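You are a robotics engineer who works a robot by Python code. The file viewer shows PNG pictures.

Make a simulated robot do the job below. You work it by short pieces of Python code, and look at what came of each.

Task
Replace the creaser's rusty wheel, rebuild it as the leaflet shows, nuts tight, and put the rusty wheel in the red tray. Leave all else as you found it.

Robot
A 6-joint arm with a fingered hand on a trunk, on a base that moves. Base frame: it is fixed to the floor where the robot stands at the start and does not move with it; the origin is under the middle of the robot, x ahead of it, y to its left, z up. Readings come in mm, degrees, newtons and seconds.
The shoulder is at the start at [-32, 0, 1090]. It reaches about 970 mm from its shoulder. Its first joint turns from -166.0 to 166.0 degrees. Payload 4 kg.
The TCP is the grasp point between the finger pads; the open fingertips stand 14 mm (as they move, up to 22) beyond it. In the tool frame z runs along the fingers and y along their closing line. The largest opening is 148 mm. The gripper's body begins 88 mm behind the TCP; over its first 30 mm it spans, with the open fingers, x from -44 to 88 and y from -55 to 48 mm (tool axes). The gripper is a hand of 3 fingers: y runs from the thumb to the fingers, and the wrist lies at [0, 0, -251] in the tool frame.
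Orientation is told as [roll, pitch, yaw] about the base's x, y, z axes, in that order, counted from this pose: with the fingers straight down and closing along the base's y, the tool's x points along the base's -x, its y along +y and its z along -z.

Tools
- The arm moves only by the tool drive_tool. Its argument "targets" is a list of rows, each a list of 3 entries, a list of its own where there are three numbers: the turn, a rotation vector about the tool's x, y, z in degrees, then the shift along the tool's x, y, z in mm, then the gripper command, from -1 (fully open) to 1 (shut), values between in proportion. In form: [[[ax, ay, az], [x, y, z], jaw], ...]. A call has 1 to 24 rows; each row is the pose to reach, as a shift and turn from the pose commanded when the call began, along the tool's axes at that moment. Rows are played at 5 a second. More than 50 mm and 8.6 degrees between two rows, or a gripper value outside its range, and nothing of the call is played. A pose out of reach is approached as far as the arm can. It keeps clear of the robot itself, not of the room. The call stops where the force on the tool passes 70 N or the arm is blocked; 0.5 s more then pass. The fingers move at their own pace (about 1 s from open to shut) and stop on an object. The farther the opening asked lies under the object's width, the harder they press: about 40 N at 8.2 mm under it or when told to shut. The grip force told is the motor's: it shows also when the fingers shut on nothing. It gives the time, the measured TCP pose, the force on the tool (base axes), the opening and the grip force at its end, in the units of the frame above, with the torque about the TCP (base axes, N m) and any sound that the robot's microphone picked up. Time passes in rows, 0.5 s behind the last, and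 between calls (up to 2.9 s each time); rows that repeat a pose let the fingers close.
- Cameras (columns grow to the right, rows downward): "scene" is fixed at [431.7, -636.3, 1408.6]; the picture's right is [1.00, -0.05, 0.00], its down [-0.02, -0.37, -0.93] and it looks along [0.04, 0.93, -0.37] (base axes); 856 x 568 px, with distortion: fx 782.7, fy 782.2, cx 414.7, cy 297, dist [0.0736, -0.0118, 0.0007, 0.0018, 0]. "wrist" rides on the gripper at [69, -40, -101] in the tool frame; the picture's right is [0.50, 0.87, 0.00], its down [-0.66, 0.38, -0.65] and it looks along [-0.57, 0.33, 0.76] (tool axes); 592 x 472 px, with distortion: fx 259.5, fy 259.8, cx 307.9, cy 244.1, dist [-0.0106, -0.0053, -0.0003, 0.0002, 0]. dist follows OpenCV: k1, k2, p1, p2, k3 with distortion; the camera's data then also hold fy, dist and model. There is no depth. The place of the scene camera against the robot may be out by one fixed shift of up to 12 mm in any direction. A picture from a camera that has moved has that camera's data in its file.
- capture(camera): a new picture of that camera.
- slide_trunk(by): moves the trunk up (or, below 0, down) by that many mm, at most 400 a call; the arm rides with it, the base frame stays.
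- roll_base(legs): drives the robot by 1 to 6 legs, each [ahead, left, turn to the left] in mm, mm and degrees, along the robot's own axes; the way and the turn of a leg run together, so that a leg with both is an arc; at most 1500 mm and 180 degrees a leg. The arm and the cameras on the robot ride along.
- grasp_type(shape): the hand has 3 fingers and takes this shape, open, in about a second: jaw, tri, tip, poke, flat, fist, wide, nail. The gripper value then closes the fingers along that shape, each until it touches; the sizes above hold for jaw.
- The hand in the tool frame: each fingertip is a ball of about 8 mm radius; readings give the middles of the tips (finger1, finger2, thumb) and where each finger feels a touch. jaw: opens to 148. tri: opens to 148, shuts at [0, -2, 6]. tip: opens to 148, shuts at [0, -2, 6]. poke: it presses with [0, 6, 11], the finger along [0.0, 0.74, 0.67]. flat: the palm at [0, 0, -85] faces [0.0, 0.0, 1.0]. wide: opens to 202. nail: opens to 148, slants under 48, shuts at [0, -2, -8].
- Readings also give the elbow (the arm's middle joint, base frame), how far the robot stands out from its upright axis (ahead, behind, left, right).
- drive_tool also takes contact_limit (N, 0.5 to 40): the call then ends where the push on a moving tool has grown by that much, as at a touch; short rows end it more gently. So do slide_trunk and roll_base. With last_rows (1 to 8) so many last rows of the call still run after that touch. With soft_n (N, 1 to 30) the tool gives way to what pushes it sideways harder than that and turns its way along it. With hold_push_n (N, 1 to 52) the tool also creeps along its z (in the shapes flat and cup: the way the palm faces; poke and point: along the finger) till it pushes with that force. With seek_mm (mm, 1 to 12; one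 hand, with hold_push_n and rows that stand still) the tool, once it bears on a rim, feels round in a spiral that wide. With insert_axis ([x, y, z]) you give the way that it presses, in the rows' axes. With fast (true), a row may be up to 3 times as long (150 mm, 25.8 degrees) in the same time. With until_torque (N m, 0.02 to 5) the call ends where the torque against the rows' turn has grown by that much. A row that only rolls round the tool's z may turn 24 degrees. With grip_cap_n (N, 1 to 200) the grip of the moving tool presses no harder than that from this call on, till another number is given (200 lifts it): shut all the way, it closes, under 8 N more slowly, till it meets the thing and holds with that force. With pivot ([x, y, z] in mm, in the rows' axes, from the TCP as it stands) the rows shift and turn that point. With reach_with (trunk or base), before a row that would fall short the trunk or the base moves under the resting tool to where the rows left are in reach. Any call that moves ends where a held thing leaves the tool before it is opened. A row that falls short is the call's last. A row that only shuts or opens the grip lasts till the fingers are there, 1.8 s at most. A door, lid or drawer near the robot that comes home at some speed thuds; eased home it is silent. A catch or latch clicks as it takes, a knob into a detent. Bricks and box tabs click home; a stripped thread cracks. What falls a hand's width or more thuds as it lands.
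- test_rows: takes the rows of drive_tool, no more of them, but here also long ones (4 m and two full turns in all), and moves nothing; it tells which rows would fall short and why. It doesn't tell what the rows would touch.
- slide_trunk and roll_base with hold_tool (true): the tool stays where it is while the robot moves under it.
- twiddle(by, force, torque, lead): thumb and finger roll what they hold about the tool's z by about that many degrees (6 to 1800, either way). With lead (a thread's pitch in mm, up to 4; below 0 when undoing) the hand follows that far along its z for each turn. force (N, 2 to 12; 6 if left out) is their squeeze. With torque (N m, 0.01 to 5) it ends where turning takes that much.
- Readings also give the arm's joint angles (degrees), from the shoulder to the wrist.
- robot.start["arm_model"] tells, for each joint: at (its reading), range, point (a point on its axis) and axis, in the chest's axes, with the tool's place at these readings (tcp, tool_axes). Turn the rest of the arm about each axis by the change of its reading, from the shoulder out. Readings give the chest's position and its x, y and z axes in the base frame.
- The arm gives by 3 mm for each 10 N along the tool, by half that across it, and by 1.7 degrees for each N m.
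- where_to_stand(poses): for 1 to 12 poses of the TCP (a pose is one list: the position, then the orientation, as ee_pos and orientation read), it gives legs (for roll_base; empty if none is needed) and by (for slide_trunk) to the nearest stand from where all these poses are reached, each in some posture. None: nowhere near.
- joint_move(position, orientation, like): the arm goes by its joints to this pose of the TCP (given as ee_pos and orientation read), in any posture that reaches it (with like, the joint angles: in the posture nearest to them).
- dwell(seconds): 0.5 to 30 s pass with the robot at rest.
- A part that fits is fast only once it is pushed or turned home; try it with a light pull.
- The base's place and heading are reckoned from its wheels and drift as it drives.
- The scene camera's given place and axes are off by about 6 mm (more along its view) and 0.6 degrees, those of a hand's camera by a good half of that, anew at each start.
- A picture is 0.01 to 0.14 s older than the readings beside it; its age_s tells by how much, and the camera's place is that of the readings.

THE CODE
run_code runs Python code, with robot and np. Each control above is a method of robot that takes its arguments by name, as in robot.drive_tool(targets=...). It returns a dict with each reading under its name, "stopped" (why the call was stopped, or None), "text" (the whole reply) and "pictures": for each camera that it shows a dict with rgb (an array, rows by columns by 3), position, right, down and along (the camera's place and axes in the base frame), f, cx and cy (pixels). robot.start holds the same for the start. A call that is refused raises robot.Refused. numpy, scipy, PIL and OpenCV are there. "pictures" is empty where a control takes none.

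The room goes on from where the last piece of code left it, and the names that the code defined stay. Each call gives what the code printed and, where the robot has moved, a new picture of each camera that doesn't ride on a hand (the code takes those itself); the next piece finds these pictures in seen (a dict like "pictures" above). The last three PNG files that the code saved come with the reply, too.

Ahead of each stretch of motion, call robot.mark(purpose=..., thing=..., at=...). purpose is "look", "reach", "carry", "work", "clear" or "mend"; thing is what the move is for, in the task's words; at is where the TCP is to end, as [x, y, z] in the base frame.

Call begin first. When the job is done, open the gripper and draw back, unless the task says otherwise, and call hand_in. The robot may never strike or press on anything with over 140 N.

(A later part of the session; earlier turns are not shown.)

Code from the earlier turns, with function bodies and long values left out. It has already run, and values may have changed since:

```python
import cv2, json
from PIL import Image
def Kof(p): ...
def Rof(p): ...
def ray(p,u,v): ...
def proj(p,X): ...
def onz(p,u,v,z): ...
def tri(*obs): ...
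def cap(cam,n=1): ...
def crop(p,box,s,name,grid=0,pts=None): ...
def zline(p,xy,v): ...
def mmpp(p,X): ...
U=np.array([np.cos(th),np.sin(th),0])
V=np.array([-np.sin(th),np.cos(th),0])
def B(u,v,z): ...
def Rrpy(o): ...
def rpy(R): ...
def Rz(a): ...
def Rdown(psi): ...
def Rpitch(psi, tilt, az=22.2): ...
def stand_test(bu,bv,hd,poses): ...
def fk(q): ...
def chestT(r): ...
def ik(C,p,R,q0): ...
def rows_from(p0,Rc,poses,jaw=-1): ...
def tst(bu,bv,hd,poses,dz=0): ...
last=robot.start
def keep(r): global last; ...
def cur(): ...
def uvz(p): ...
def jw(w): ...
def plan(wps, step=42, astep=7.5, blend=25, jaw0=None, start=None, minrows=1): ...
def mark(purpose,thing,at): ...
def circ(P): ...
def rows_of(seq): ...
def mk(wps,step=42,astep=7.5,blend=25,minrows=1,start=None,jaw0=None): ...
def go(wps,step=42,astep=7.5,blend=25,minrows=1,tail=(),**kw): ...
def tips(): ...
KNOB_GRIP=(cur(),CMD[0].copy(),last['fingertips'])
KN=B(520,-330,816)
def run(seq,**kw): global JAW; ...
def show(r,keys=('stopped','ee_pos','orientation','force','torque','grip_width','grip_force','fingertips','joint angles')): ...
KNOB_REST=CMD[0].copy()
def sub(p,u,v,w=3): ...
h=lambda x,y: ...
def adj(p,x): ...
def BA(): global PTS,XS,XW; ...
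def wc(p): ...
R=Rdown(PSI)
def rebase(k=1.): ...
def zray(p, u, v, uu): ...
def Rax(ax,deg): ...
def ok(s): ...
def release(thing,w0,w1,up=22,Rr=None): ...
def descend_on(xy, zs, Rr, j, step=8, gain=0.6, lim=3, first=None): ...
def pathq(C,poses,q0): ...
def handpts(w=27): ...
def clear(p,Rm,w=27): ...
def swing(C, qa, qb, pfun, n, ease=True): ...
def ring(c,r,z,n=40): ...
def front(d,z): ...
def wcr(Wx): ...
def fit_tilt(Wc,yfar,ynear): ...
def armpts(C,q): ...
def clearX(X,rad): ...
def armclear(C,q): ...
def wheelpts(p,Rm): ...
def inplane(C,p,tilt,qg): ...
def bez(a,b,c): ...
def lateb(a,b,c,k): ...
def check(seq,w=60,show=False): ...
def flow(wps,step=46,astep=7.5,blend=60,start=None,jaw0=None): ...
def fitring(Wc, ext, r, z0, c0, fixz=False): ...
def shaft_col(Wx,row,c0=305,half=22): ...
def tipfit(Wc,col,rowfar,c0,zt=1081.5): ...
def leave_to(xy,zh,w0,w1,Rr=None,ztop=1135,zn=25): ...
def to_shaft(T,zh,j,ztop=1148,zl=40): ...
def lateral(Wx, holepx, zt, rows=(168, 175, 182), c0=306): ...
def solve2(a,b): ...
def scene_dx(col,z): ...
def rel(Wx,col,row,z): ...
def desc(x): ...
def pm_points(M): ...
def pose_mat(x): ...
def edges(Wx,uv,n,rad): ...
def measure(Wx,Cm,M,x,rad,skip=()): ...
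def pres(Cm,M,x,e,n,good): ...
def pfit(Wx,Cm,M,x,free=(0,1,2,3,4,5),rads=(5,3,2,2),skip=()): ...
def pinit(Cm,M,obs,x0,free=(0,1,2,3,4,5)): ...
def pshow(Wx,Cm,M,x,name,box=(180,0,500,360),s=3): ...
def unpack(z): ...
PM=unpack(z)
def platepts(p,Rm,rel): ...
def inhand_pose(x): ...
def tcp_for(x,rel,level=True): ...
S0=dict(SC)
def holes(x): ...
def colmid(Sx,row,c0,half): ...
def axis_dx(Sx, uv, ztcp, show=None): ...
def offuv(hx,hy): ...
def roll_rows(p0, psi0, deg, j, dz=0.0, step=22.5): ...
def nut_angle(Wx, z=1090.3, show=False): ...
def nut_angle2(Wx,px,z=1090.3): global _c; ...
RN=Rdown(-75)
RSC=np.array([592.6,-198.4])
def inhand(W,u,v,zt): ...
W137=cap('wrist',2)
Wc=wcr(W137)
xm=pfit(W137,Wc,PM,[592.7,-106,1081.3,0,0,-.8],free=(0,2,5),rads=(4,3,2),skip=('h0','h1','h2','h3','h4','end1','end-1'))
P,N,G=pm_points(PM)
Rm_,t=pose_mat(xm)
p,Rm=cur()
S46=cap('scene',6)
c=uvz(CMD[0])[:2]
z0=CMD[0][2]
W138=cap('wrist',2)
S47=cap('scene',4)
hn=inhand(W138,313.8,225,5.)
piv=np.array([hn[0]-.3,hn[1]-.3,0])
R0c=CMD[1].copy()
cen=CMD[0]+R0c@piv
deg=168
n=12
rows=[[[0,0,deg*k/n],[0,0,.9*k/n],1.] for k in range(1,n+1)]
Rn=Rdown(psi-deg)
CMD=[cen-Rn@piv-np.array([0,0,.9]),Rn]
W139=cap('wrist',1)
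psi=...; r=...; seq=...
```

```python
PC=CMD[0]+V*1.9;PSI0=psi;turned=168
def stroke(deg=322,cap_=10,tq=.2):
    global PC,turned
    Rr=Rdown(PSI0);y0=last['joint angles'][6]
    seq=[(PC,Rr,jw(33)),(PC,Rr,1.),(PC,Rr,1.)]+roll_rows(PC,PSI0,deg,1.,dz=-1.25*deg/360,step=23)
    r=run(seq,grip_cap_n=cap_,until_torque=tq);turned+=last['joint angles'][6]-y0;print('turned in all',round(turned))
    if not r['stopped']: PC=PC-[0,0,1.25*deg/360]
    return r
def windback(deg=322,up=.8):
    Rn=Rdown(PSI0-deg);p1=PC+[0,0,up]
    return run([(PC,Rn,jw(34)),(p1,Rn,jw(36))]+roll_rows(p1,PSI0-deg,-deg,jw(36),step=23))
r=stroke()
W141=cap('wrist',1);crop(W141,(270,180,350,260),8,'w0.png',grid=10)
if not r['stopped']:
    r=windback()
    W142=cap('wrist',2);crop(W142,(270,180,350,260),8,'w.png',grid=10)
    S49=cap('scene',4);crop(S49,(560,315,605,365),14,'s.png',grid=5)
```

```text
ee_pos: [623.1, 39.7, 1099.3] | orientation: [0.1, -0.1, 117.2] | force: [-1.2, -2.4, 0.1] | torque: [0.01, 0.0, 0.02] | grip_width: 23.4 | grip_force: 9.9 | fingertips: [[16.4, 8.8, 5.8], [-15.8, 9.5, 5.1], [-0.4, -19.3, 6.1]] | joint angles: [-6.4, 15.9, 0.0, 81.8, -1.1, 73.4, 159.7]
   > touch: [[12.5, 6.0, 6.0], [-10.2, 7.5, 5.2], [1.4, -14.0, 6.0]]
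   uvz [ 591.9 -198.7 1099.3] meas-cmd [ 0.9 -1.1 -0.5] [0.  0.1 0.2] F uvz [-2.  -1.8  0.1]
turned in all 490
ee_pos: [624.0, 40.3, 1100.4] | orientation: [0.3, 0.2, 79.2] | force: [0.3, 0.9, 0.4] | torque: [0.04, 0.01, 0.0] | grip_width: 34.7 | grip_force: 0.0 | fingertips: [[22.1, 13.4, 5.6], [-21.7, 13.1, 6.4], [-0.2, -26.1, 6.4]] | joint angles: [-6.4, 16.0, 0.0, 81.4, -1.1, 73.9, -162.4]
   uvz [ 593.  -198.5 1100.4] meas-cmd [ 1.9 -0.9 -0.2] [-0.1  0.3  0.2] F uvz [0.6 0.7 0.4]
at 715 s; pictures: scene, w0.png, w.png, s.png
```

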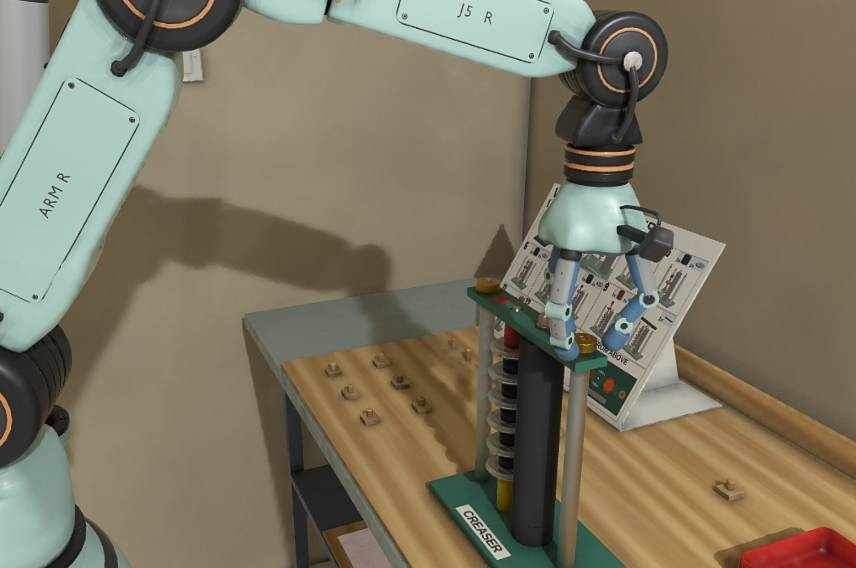

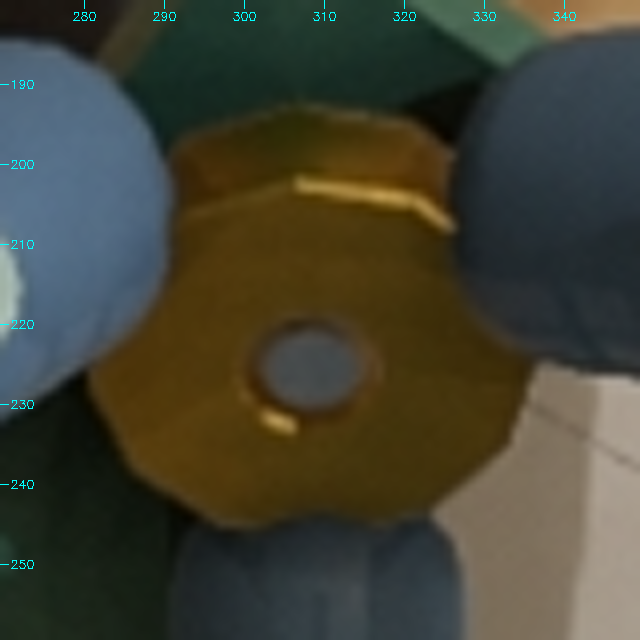

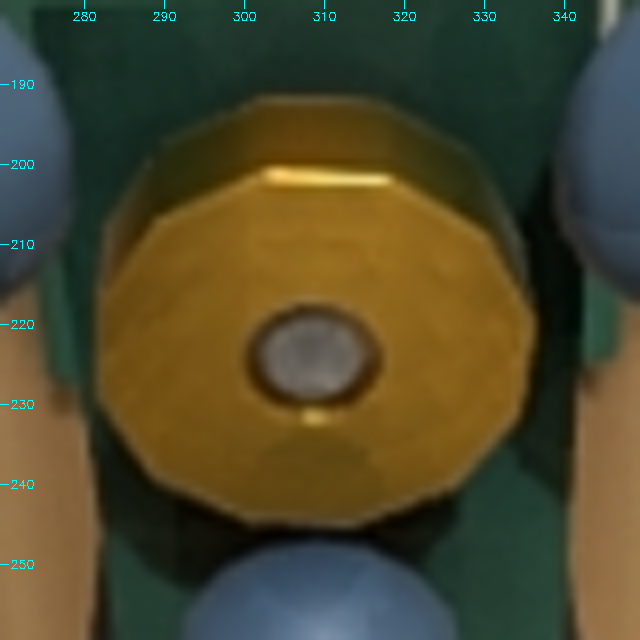

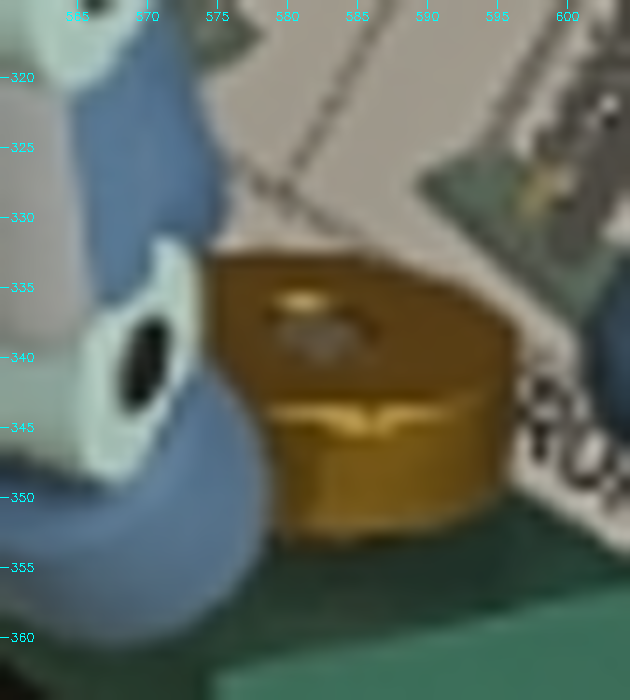

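```python
PC=PC-U*.3-V*.3
for k in range(3):
    r=stroke(cap_=11)
    if r['stopped']: break
    r=windback(up=1.2 if k==2 else .8)
    if r['stopped']: break
W143=cap('wrist',3);crop(W143,(270,180,350,260),10,'w.png',grid=10)
S50=cap('scene',4);crop(S50,(560,315,605,365),14,'s.png',grid=5);crop(S0,(560,315,605,365),14,'s0.png',grid=5)
b0=nut_angle2(W143,(308.7,224.5),cur()[0][2]-6.2)
```

```text
ee_pos: [623.3, 41.0, 1097.4] | orientation: [0.2, 0.0, 116.9] | force: [-3.2, -1.7, -0.5] | torque: [-0.03, 0.02, 0.03] | grip_width: 21.4 | grip_force: 11.0 | fingertips: [[16.3, 9.6, 5.9], [-15.4, 10.4, 6.1], [-0.5, -17.9, 5.8]] | joint angles: [-6.5, 16.1, 0.0, 81.7, -1.2, 73.4, 160.0]
   > touch: [[12.4, 6.5, 6.6], [-11.2, 7.0, 6.3], [-0.4, -13.4, 5.9]]
   uvz [ 592.6 -197.5 1097.4] meas-cmd [ 1.8  0.4 -1.3] [-0.1  0.2 -0.1] F uvz [-3.6 -0.4 -0.5]
turned in all 813
ee_pos: [622.6, 39.8, 1099.5] | orientation: [0.4, 0.0, 79.2] | force: [0.1, -1.0, 0.1] | torque: [0.07, 0.0, 0.02] | grip_width: 35.8 | grip_force: 0.1 | fingertips: [[21.8, 12.7, 6.3], [-23.6, 12.1, 5.3], [-0.7, -26.0, 6.5]] | joint angles: [-6.3, 16.0, 0.0, 81.5, -1.0, 73.7, -162.4]
   uvz [ 591.5 -198.4 1099.5] meas-cmd [ 0.7 -0.5  0. ] [0.1 0.4 0.2] F uvz [-0.3 -1.   0.1]
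ee_pos: [622.1, 38.9, 1096.7] | orientation: [0.2, -0.1, 117.0] | force: [-2.4, -0.6, -0.2] | torque: [0.0, 0.0, 0.05] | grip_width: 23.1 | grip_force: 10.7 | fingertips: [[15.9, 9.0, 5.2], [-16.8, 10.1, 4.7], [0.6, -19.0, 6.5]] | joint angles: [-6.4, 15.9, 0.0, 82.2, -1.1, 73.0, 159.6]
   > touch: [[12.4, 5.5, 5.2], [-12.2, 5.5, 5.2], [0.5, -13.6, 6.2]]
   uvz [ 590.7 -199.  1096.7] meas-cmd [-0.1 -1.1 -0.8] [-0.   0.2  0. ] F uvz [-2.4  0.4 -0.2]
turned in all 1135
ee_pos: [623.5, 39.2, 1099.7] | orientation: [0.1, 0.3, 79.2] | force: [0.4, 0.4, 0.1] | torque: [-0.03, 0.01, 0.0] | grip_width: 35.5 | grip_force: 0.0 | fingertips: [[21.8, 13.2, 6.2], [-21.8, 14.0, 5.9], [0.7, -25.3, 6.5]] | joint angles: [-6.5, 15.9, 0.0, 81.8, -1.3, 73.3, -162.3]
   uvz [ 592.1 -199.3 1099.7] meas-cmd [ 1.3 -1.4  1.4] [-0.3  0.2  0.2] F uvz [0.5 0.2 0.1]
ee_pos: [621.6, 40.5, 1097.2] | orientation: [0.5, 0.0, 116.6] | force: [-1.7, -0.4, -0.2] | torque: [0.02, 0.0, -0.01] | grip_width: 25.3 | grip_force: 10.8 | fingertips: [[16.5, 10.0, 3.8], [-14.1, 9.1, 6.2], [0.3, -18.3, 5.1]] | joint angles: [-6.6, 16.0, 0.0, 82.2, -1.3, 73.2, 160.4]
   > touch: [[12.1, 6.2, 5.0], [-9.8, 4.8, 6.2], [-0.2, -14.1, 4.3]]
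   uvz [ 590.8 -197.4 1097.2] meas-cmd [0.1 0.5 0.8] [-0.2  0.4 -0.4] F uvz [-1.7  0.3 -0.2]
turned in all 1458
ee_pos: [623.0, 39.7, 1098.1] | orientation: [0.0, 0.3, 79.4] | force: [-0.6, -0.9, 0.4] | torque: [0.04, 0.0, 0.01] | grip_width: 35.3 | grip_force: 0.0 | fingertips: [[22.7, 12.1, 4.9], [-22.1, 13.6, 6.1], [-0.4, -25.6, 5.8]] | joint angles: [-6.5, 15.9, 0.0, 82.0, -1.5, 73.1, -162.4]
   uvz [ 591.8 -198.6 1098.1] meas-cmd [ 1.1 -0.7  0.5] [-0.3  0.1  0.4] F uvz [-0.9 -0.6  0.4]
nut centre [ 591.4 -198.6] rel TCP [-0.4  0. ] flat r 13.95 vertex angle 13.6 cost 0.69
at 741 s; pictures: scene, w.png, s.png, s0.png
```

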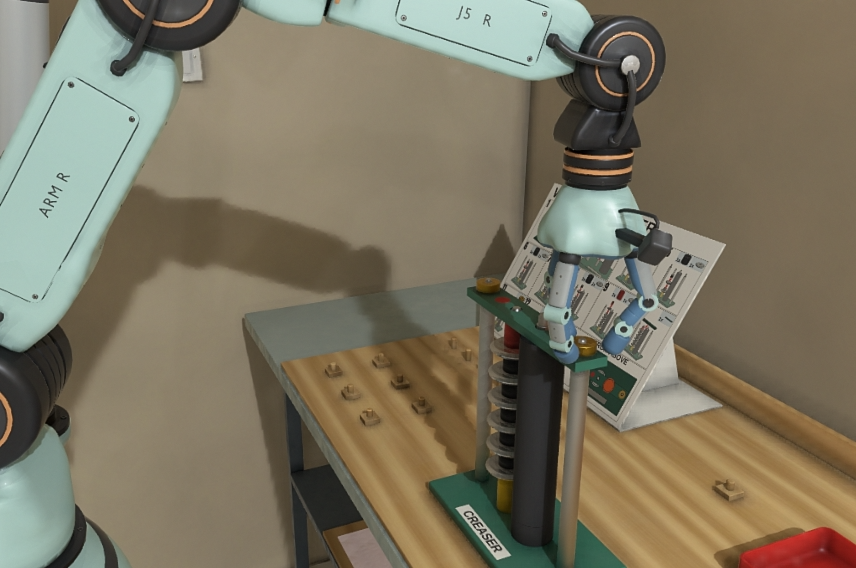

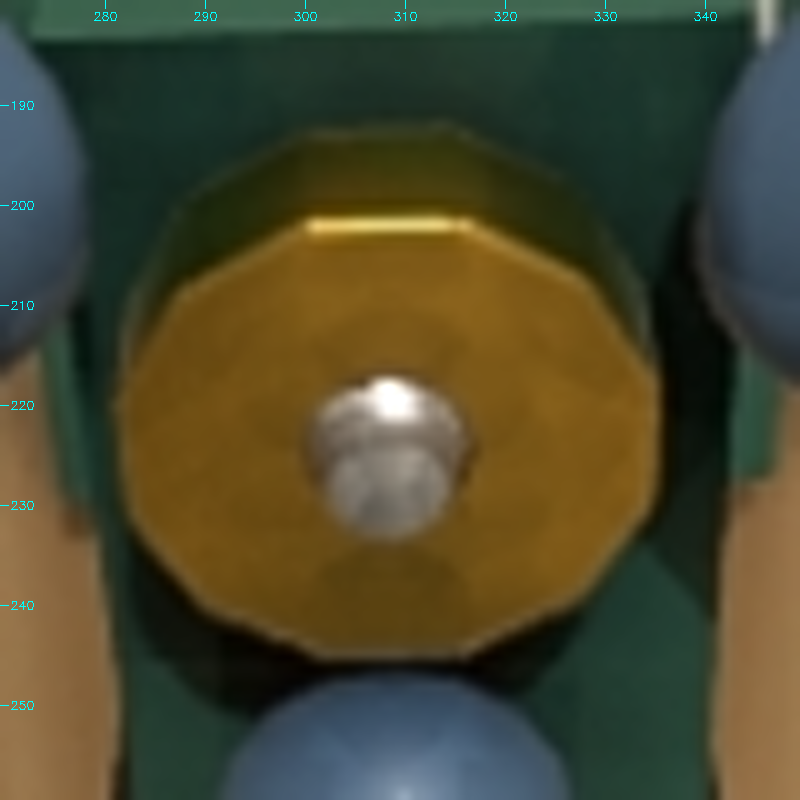

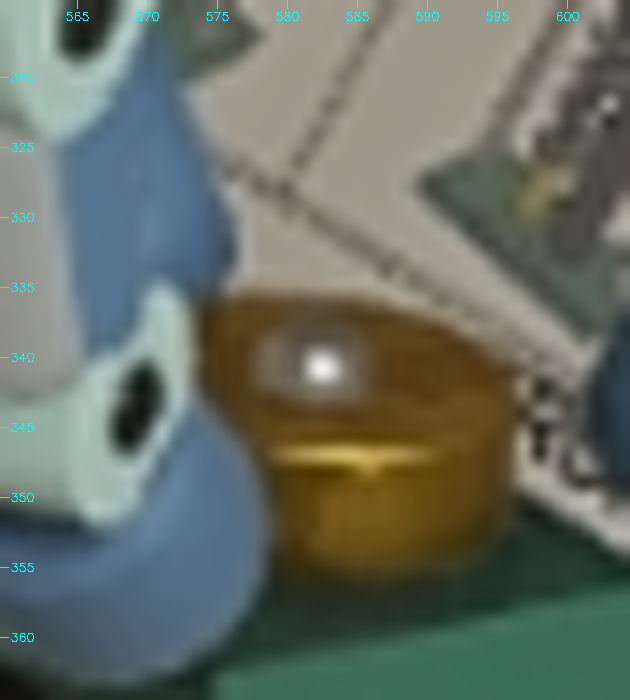

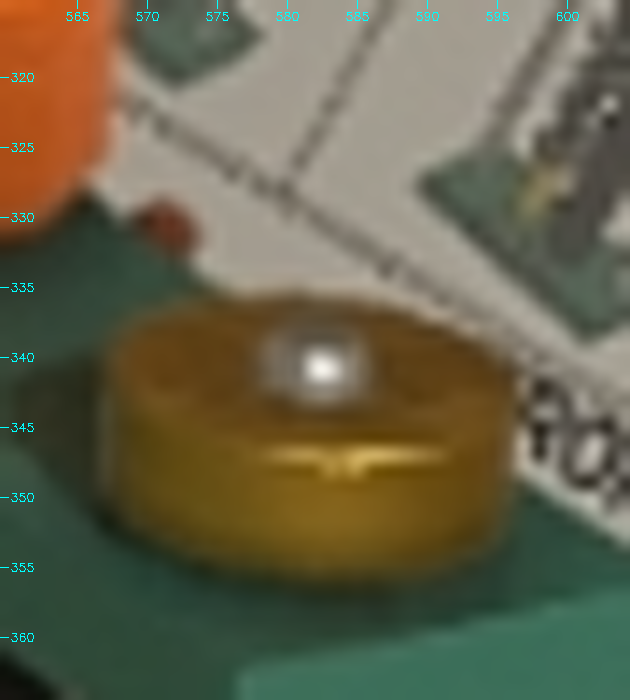

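```python
Rr=Rdown(PSI0);p0=PC-np.array([0,0,.6]);y0=last['joint angles'][6]
seq=[(p0,Rr,jw(33)),(p0,Rr,1.),(p0,Rr,1.)]+roll_rows(p0,PSI0,140,1.,dz=-.3,step=7)
r=run(seq,grip_cap_n=15,until_torque=.27);print('turned',last['joint angles'][6]-y0)
W144=cap('wrist',2);crop(W144,(250,160,370,280),7,'w.png',grid=10)
```

```text
ee_pos: [622.9, 41.6, 1094.8] | orientation: [-0.4, 0.1, 8.3] | force: [-1.0, 0.7, 0.4] | torque: [-0.06, 0.01, 0.25] | grip_width: 22.3 | grip_force: 14.3 | fingertips: [[15.7, 9.5, 5.4], [-13.9, 9.9, 5.6], [0.0, -18.7, 6.5]] | joint angles: [-6.7, 16.0, 0.0, 82.2, -1.6, 72.7, -91.1]
   > touch: [[11.1, 5.5, 4.8], [-10.4, 6.4, 5.0], [0.3, -13.8, 6.1]]
   > stopped in row 14: the torque grew by the amount asked; the commanded pose is now the measured one
   (CMD reset to the reading)
   uvz [ 592.4 -196.8 1094.8] meas-cmd [0. 0. 0.] [0. 0. 0.] F uvz [-0.7  1.   0.4]
turned 71.30000000000001
at 746 s; pictures: scene, w.png
```

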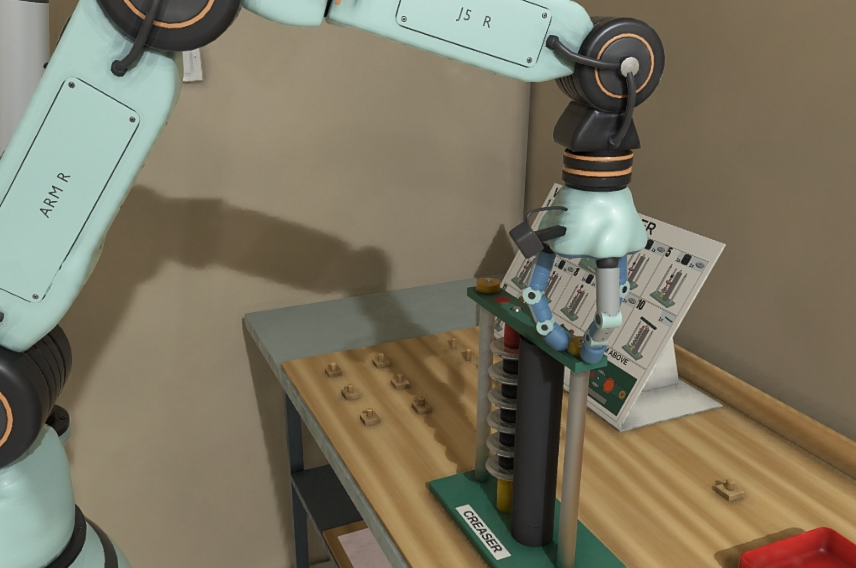

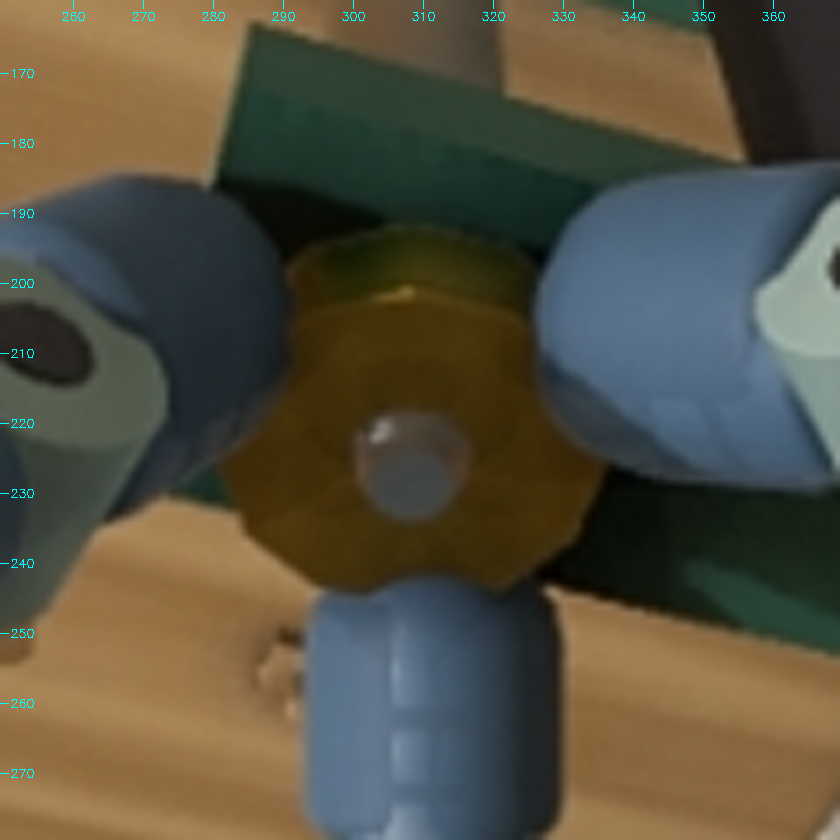

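```python
W0=cap('wrist',4)
crop(W0,(240,170,380,300),6,'w0.png',grid=20)
Sx=cap('scene',2)
Image.fromarray(Sx['rgb']).save('s.png')
```

```text
at 746 s; pictures: w0.png, s.png
```

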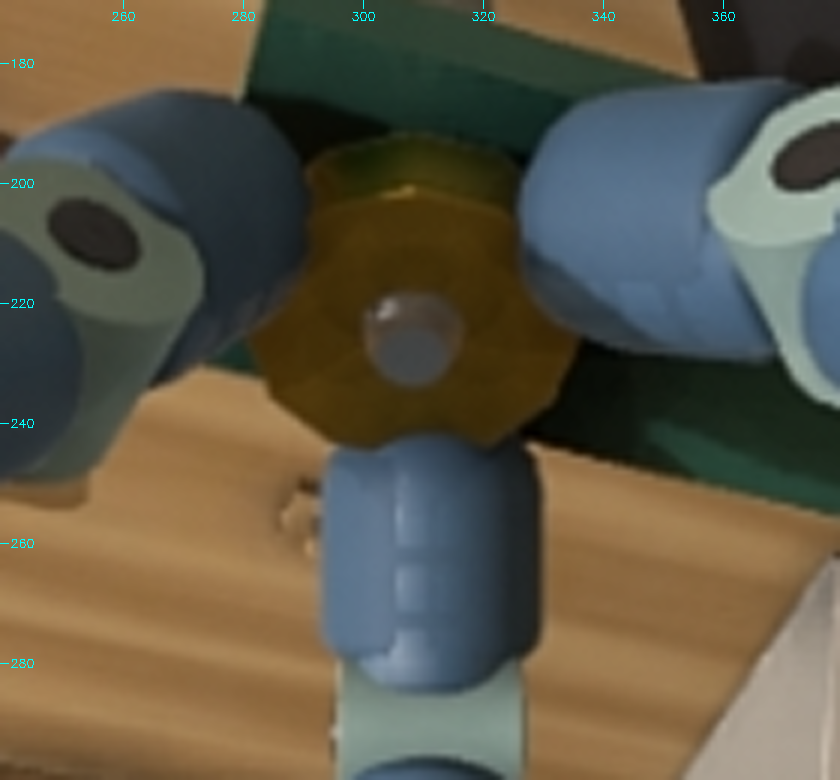

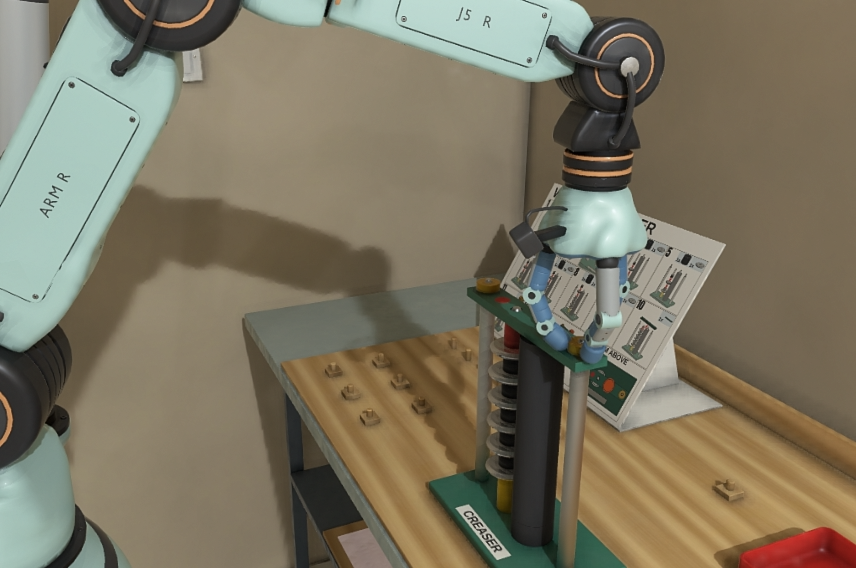

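```python
mark('work','right nut',CMD[0])
s=roll_rows(CMD[0].copy(),rpy(CMD[1])[2],17,1.,step=4.3)
r=run(s,until_torque=0.15)
print(r['text'])
W1=cap('wrist',4)
crop(W1,(240,170,380,300),6,'w1.png',grid=20)
```

```text
ee_pos: [625.6, 38.6, 1095.8] | orientation: [-0.1, -0.3, -8.6] | force: [4.3, -4.8, 0.1] | torque: [0.07, -0.02, 0.24] | grip_width: 23.8 | grip_force: 14.8 | fingertips: [[18.7, 7.2, 4.2], [-16.3, 3.1, 4.2], [-0.2, -17.9, 5.1]] | joint angles: [-6.4, 15.9, 0.0, 82.4, -1.3, 72.4, -74.6]
   > touch: [[13.9, 5.0, 5.2], [-11.9, 0.2, 4.0], [2.6, -12.5, 4.6]]
   uvz [ 593.8 -200.6 1095.8] meas-cmd [ 1.4 -3.8  1. ] [-0.1 -0.3  0.1] F uvz [ 2.2 -6.1  0.1]
clock: 746.8
ee_pos: [625.6, 38.6, 1095.8]
orientation: [-0.1, -0.3, -8.6]
force: [4.3, -4.8, 0.1]
torque: [0.07, -0.02, 0.24]
grip_width: 23.8
grip_force: 14.8
shape: tip
fingertips: [[18.7, 7.2, 4.2], [-16.3, 3.1, 4.2], [-0.2, -17.9, 5.1]]
touch: [[13.9, 5.0, 5.2], [-11.9, 0.2, 4.0], [2.6, -12.5, 4.6]]
joint angles: [-6.4, 15.9, 0.0, 82.4, -1.3, 72.4, -74.6]
elbow: [285.8, -0.2, 1414.4]
joints allow a turn about the tool's z of: [240.0, -90.0]
trunk travel left (down, up): [-242.0, 75.0]
robot x, y, heading: [123.9, -17.5, -0.2]
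stands out: [561.0, 296.0, 356.0, 260.0]
chest position: [63.3, -14.1, 1095.2]
chest axes: [[0.9872, 0.0018, -0.1598], [-0.0017, 1.0, 0.0005], [0.1598, -0.0003, 0.9872]]
at 747 s; pictures: scene, w1.png
```

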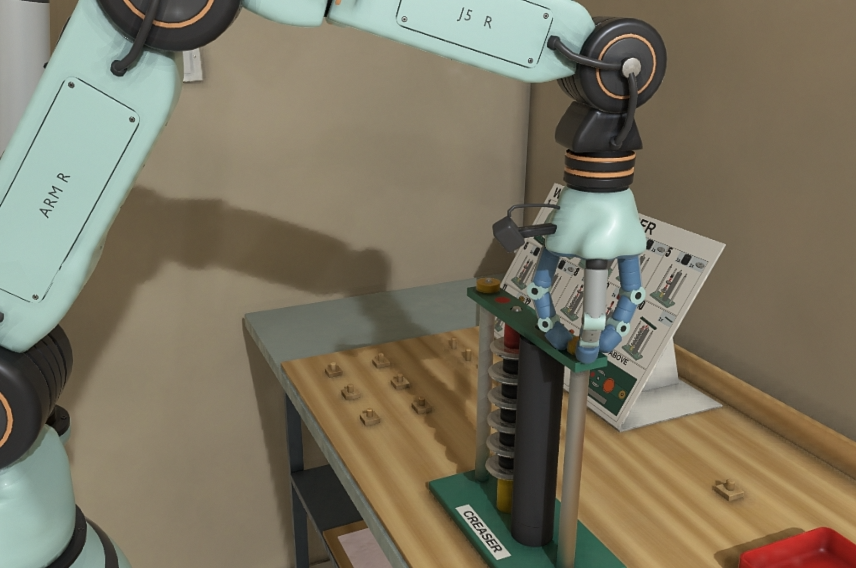

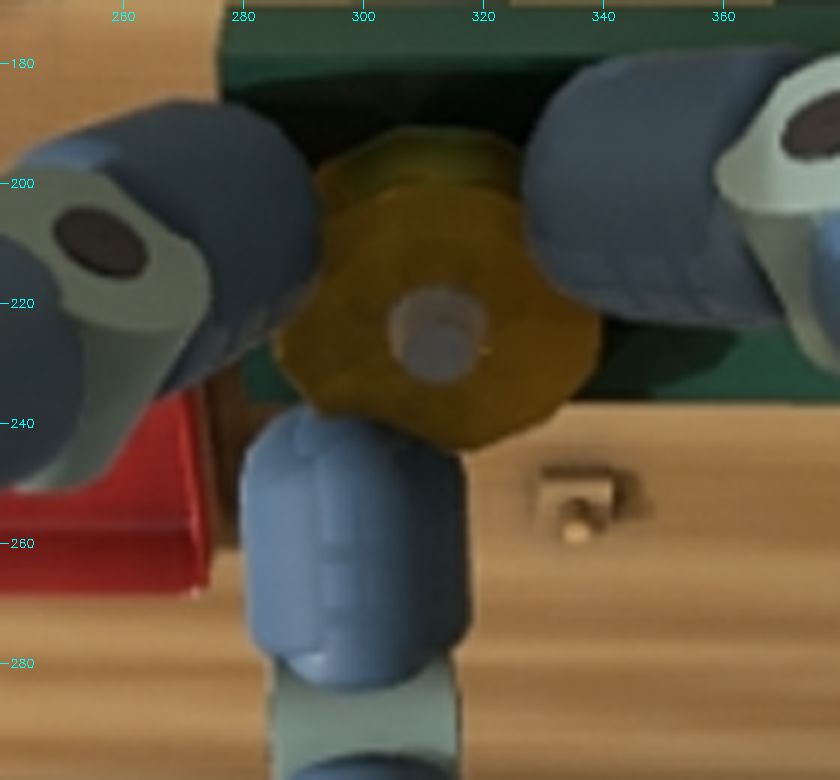

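```python
crop(S0,(460,265,620,385),6,'s0.png',grid=20)
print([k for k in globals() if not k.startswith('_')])
p=CMD[0].copy()
wps=[(p+np.array([0,0,1.]),CMD[1],jw(36)),(p+np.array([0,0,36]),Rdown(-10),jw(42)),(B(540,-300,1125),R,jw(60)),(B(517,-329,1000),R,jw(68)),(B(517,-329,880),R,jw(68))]
s=[(p,CMD[1],jw(30)),(p,CMD[1],jw(38))]+flow(wps[1:],jaw0=jw(38))
check(s,show=True);ok(s)
```

```text
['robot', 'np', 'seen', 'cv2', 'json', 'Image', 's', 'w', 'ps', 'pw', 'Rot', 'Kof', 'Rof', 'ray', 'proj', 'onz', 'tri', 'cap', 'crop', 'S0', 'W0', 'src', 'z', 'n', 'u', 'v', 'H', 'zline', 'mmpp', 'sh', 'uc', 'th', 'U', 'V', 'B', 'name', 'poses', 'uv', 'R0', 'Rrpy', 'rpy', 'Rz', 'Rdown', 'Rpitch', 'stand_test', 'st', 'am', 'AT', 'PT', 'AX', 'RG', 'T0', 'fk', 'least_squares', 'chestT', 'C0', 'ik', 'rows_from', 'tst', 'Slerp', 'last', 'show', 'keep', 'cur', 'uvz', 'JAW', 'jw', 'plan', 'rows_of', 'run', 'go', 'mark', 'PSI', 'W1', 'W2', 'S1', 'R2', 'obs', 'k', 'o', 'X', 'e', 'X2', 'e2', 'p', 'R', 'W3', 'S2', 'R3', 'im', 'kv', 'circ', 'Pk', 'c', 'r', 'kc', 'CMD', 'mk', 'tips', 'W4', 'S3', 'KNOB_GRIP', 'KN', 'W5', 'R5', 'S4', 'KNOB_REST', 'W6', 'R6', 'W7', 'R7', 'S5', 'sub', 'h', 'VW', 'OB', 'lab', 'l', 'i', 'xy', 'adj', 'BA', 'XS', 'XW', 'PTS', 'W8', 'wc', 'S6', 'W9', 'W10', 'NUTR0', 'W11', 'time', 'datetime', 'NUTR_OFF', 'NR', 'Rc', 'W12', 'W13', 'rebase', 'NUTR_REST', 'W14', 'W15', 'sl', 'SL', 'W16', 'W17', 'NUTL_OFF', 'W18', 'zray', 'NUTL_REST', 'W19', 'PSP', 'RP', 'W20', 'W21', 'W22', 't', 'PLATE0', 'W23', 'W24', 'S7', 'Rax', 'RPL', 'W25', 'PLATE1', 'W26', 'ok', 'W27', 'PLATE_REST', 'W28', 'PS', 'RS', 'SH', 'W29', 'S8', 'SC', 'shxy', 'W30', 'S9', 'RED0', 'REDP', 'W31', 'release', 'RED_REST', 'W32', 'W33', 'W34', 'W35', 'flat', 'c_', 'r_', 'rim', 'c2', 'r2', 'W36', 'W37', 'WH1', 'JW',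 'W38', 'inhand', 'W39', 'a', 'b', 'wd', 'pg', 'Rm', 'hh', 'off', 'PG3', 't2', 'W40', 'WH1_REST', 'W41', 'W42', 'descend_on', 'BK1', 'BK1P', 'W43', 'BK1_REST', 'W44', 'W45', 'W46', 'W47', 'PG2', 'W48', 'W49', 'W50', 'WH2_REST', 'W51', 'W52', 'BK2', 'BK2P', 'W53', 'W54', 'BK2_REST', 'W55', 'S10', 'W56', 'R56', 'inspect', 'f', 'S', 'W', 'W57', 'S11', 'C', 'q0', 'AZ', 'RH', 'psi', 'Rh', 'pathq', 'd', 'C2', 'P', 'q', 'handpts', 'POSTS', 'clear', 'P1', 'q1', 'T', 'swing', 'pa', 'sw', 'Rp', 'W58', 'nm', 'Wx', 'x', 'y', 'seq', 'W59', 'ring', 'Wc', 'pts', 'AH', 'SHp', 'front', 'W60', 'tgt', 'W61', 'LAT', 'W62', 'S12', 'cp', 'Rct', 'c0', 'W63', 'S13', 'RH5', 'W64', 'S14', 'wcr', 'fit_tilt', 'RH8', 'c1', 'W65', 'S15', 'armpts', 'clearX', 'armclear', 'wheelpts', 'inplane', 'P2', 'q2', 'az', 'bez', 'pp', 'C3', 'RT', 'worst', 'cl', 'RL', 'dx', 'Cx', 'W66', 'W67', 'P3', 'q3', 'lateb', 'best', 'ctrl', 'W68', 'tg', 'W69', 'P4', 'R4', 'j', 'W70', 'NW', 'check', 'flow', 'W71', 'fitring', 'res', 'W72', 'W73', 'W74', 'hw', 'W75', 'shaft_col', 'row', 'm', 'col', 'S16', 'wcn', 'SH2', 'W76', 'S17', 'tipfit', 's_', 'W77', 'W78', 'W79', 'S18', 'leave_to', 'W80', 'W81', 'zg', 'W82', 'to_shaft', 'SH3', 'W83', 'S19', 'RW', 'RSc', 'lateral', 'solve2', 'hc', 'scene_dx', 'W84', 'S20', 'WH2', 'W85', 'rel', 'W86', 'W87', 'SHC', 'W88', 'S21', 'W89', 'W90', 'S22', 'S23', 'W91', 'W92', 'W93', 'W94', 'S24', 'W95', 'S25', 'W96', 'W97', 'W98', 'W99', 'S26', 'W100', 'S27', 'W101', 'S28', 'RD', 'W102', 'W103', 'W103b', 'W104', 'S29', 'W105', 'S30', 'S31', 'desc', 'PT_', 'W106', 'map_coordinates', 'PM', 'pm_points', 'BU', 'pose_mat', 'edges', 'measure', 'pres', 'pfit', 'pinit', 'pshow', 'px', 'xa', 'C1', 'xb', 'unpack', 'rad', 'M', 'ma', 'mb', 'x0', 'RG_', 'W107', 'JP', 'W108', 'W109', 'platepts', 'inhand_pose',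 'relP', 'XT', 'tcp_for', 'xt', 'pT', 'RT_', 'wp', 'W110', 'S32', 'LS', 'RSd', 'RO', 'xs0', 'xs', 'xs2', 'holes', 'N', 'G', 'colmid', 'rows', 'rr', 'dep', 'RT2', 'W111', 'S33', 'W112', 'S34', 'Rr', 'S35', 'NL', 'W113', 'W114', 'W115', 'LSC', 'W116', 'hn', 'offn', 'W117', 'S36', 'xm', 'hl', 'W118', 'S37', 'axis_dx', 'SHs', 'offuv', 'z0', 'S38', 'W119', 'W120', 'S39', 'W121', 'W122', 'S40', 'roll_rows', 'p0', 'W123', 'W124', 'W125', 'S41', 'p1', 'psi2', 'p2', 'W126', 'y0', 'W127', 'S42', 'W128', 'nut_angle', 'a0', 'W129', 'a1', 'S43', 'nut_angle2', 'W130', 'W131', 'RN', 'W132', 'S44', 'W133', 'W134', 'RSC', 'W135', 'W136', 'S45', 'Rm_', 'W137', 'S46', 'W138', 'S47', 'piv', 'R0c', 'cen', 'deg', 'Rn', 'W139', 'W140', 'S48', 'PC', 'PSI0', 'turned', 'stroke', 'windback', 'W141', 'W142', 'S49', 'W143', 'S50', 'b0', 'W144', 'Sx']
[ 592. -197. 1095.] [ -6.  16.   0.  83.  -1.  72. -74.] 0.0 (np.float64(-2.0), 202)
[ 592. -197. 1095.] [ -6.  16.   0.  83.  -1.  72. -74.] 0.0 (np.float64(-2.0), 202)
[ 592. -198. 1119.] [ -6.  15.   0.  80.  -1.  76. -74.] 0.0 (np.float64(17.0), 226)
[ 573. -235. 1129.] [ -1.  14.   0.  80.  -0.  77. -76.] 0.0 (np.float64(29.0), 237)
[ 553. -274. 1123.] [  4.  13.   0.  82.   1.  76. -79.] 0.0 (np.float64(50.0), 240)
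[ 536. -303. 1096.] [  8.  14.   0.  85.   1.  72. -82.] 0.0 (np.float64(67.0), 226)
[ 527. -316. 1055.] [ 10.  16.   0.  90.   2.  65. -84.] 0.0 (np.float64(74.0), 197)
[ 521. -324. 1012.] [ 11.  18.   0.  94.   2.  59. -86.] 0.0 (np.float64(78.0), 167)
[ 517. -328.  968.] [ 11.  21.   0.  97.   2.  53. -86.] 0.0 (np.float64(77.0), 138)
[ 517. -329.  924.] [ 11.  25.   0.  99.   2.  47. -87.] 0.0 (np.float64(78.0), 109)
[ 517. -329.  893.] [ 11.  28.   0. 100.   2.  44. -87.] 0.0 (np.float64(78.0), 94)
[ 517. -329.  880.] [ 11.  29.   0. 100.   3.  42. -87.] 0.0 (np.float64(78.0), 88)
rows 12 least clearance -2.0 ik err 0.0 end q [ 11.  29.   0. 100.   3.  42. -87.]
at 747 s; pictures: scene, s0.png
```

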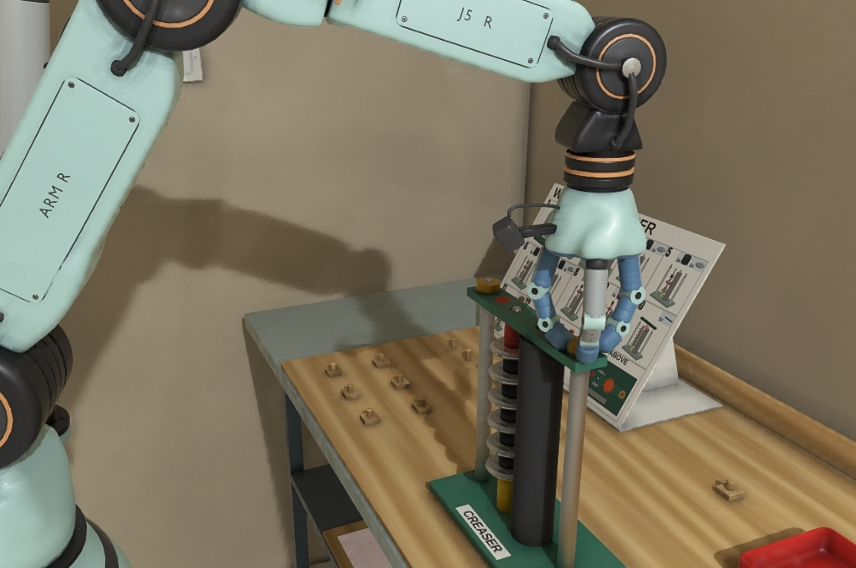

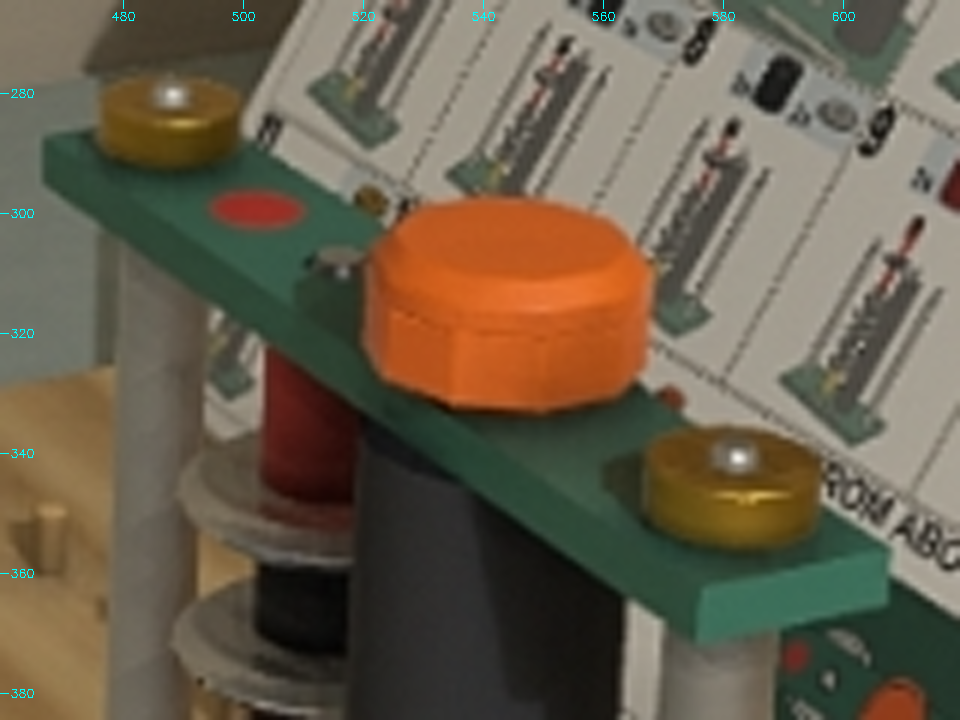

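```python
print(KNOB_GRIP,KNOB_REST,KN)
mark('clear','right nut',s[2][0])
r=run(s[:3])
mark('reach','knob',s[-1][0])
r=run(s[3:])
W145=cap('wrist',4)
Image.fromarray(cv2.resize(W145['rgb'],None,fx=2,fy=2,interpolation=cv2.INTER_CUBIC)).save('w.png')
S51=cap('scene',4)
crop(S51,(460,265,620,385),6,'s1.png',grid=20)
```

```text
((array([ 600.8,  103.8, 1095.3]), array([[-1. ,  0.3, -0. ],
       [ 0.3,  1. , -0. ],
       [-0. , -0. , -1. ]])), array([ 600.9,  103.9, 1096.5]), [[23.9, 12.5, 5.8], [-23.0, 12.7, 4.9], [0.4, -28.5, 5.0]]) [ 606.1 -109.1  823.3] [ 606.1 -109.1  816. ]
ee_pos: [622.3, 37.4, 1120.0] | orientation: [-0.1, -0.2, -10.2] | force: [0.1, -0.3, -0.6] | torque: [-0.03, 0.02, 0.0] | grip_width: 42.9 | grip_force: 0.1 | fingertips: [[25.0, 15.4, 6.1], [-25.4, 13.8, 6.1], [-0.7, -27.8, 6.5]] | joint angles: [-6.2, 14.8, 0.0, 80.1, -1.2, 75.8, -73.4]
   uvz [ 590.3 -200.5 1120. ] meas-cmd [-1.6 -2.7  1.1] [-0.1 -0.2 -0.4] F uvz [-0.  -0.3 -0.6]
ee_pos: [600.7, -109.7, 882.0] | orientation: [0.0, -0.1, -16.3] | force: [-0.4, -0.1, 0.5] | torque: [0.01, -0.03, 0.0] | grip_width: 67.7 | grip_force: 0.0 | fingertips: [[35.9, 21.3, 5.7], [-36.0, 21.6, 6.4], [-0.1, -41.5, 5.7]] | joint angles: [10.9, 28.5, 0.0, 100.7, 2.6, 41.6, -86.3]
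   uvz [ 514.7 -328.5  882. ] meas-cmd [-2.3  0.5  2. ] [-0.  -0.1 -0.5] F uvz [-0.4  0.1  0.5]
at 751 s; pictures: scene, w.png, s1.png
```

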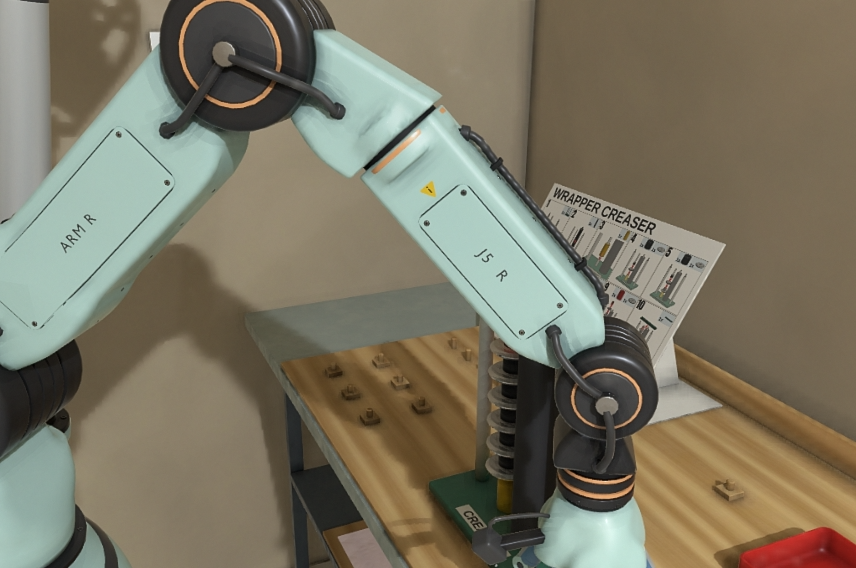

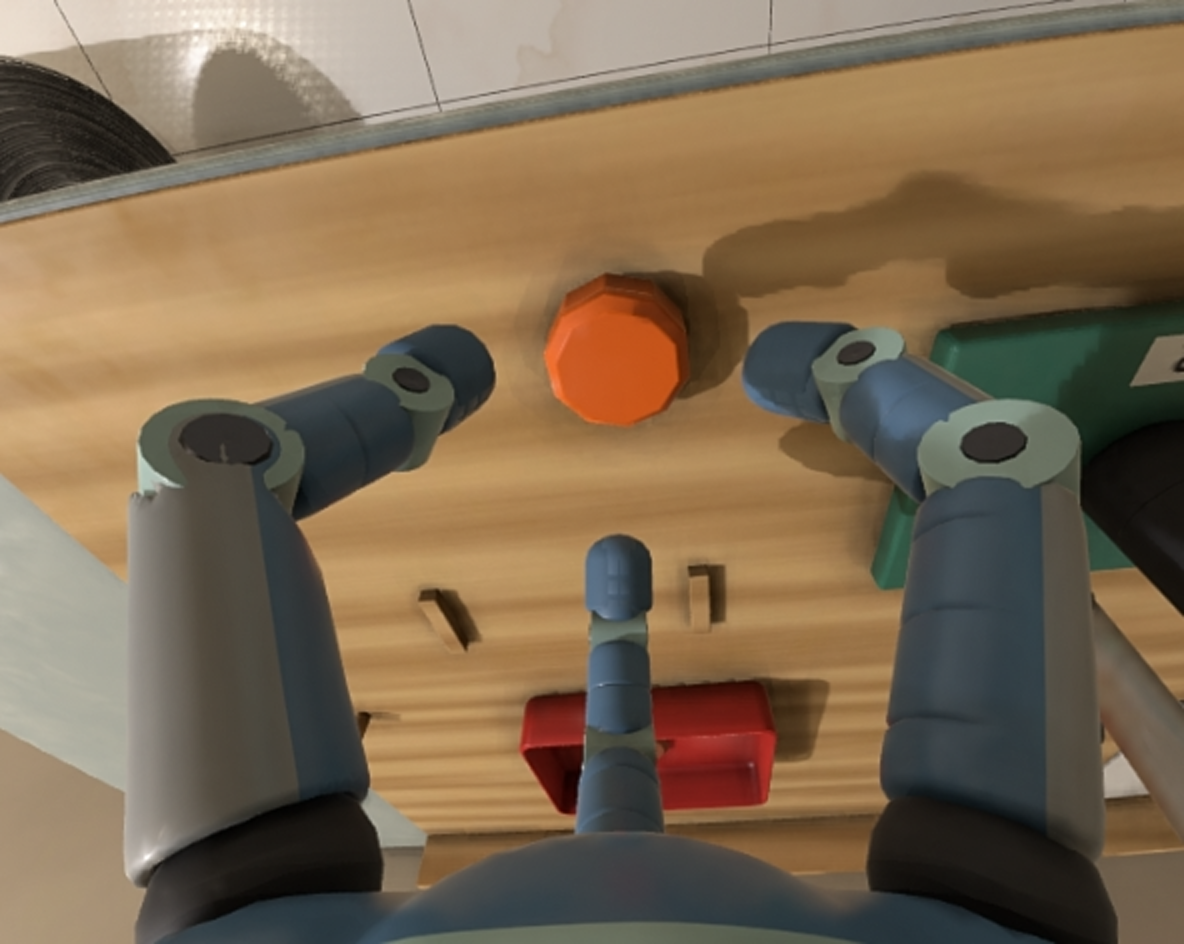

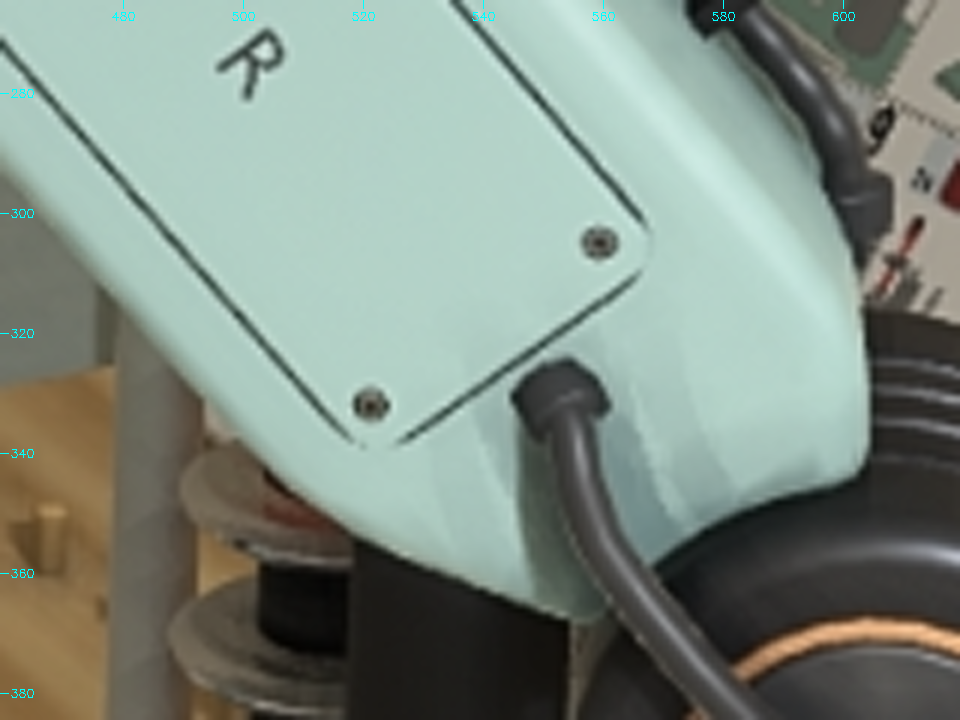

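```python
Wc=wcr(W145)
img=W145['rgb'].astype(int)
m=(img[...,0]>120)&(img[...,0]>2.1*img[...,1])&(img[...,2]<70)
m[:120]=0;m[230:]=0
ys,xs=np.nonzero(m);print(xs.min(),xs.max(),ys.min(),ys.max())
crop(W145,(255,120,360,225),9,'w.png',grid=10)
for z in (808.4,820,828):
    print(z,[uvz(onz(Wc,a,b,z)).round(1) for a,b in [(308,137),(308,212.5),(272.5,178),(344,178)]])
print(uvz(np.array(KNOB_REST)))
```

```text
274 339 140 211
808.4 [array([ 494.4, -325.4,  808.4]), array([ 553.4, -334.3,  808.4]), array([ 519.6, -355.5,  808.4]), array([ 527.3, -303.7,  808.4])]
820 [array([ 490.5, -324.9,  820. ]), array([ 545.6, -333.1,  820. ]), array([ 514. , -352.9,  820. ]), array([ 521.2, -304.6,  820. ])]
828 [array([ 487.8, -324.5,  828. ]), array([ 540.2, -332.3,  828. ]), array([ 510.1, -351.1,  828. ]), array([ 517. , -305.2,  828. ])]
[ 520.  -330.   823.3]
at 751 s; pictures: w.png
```

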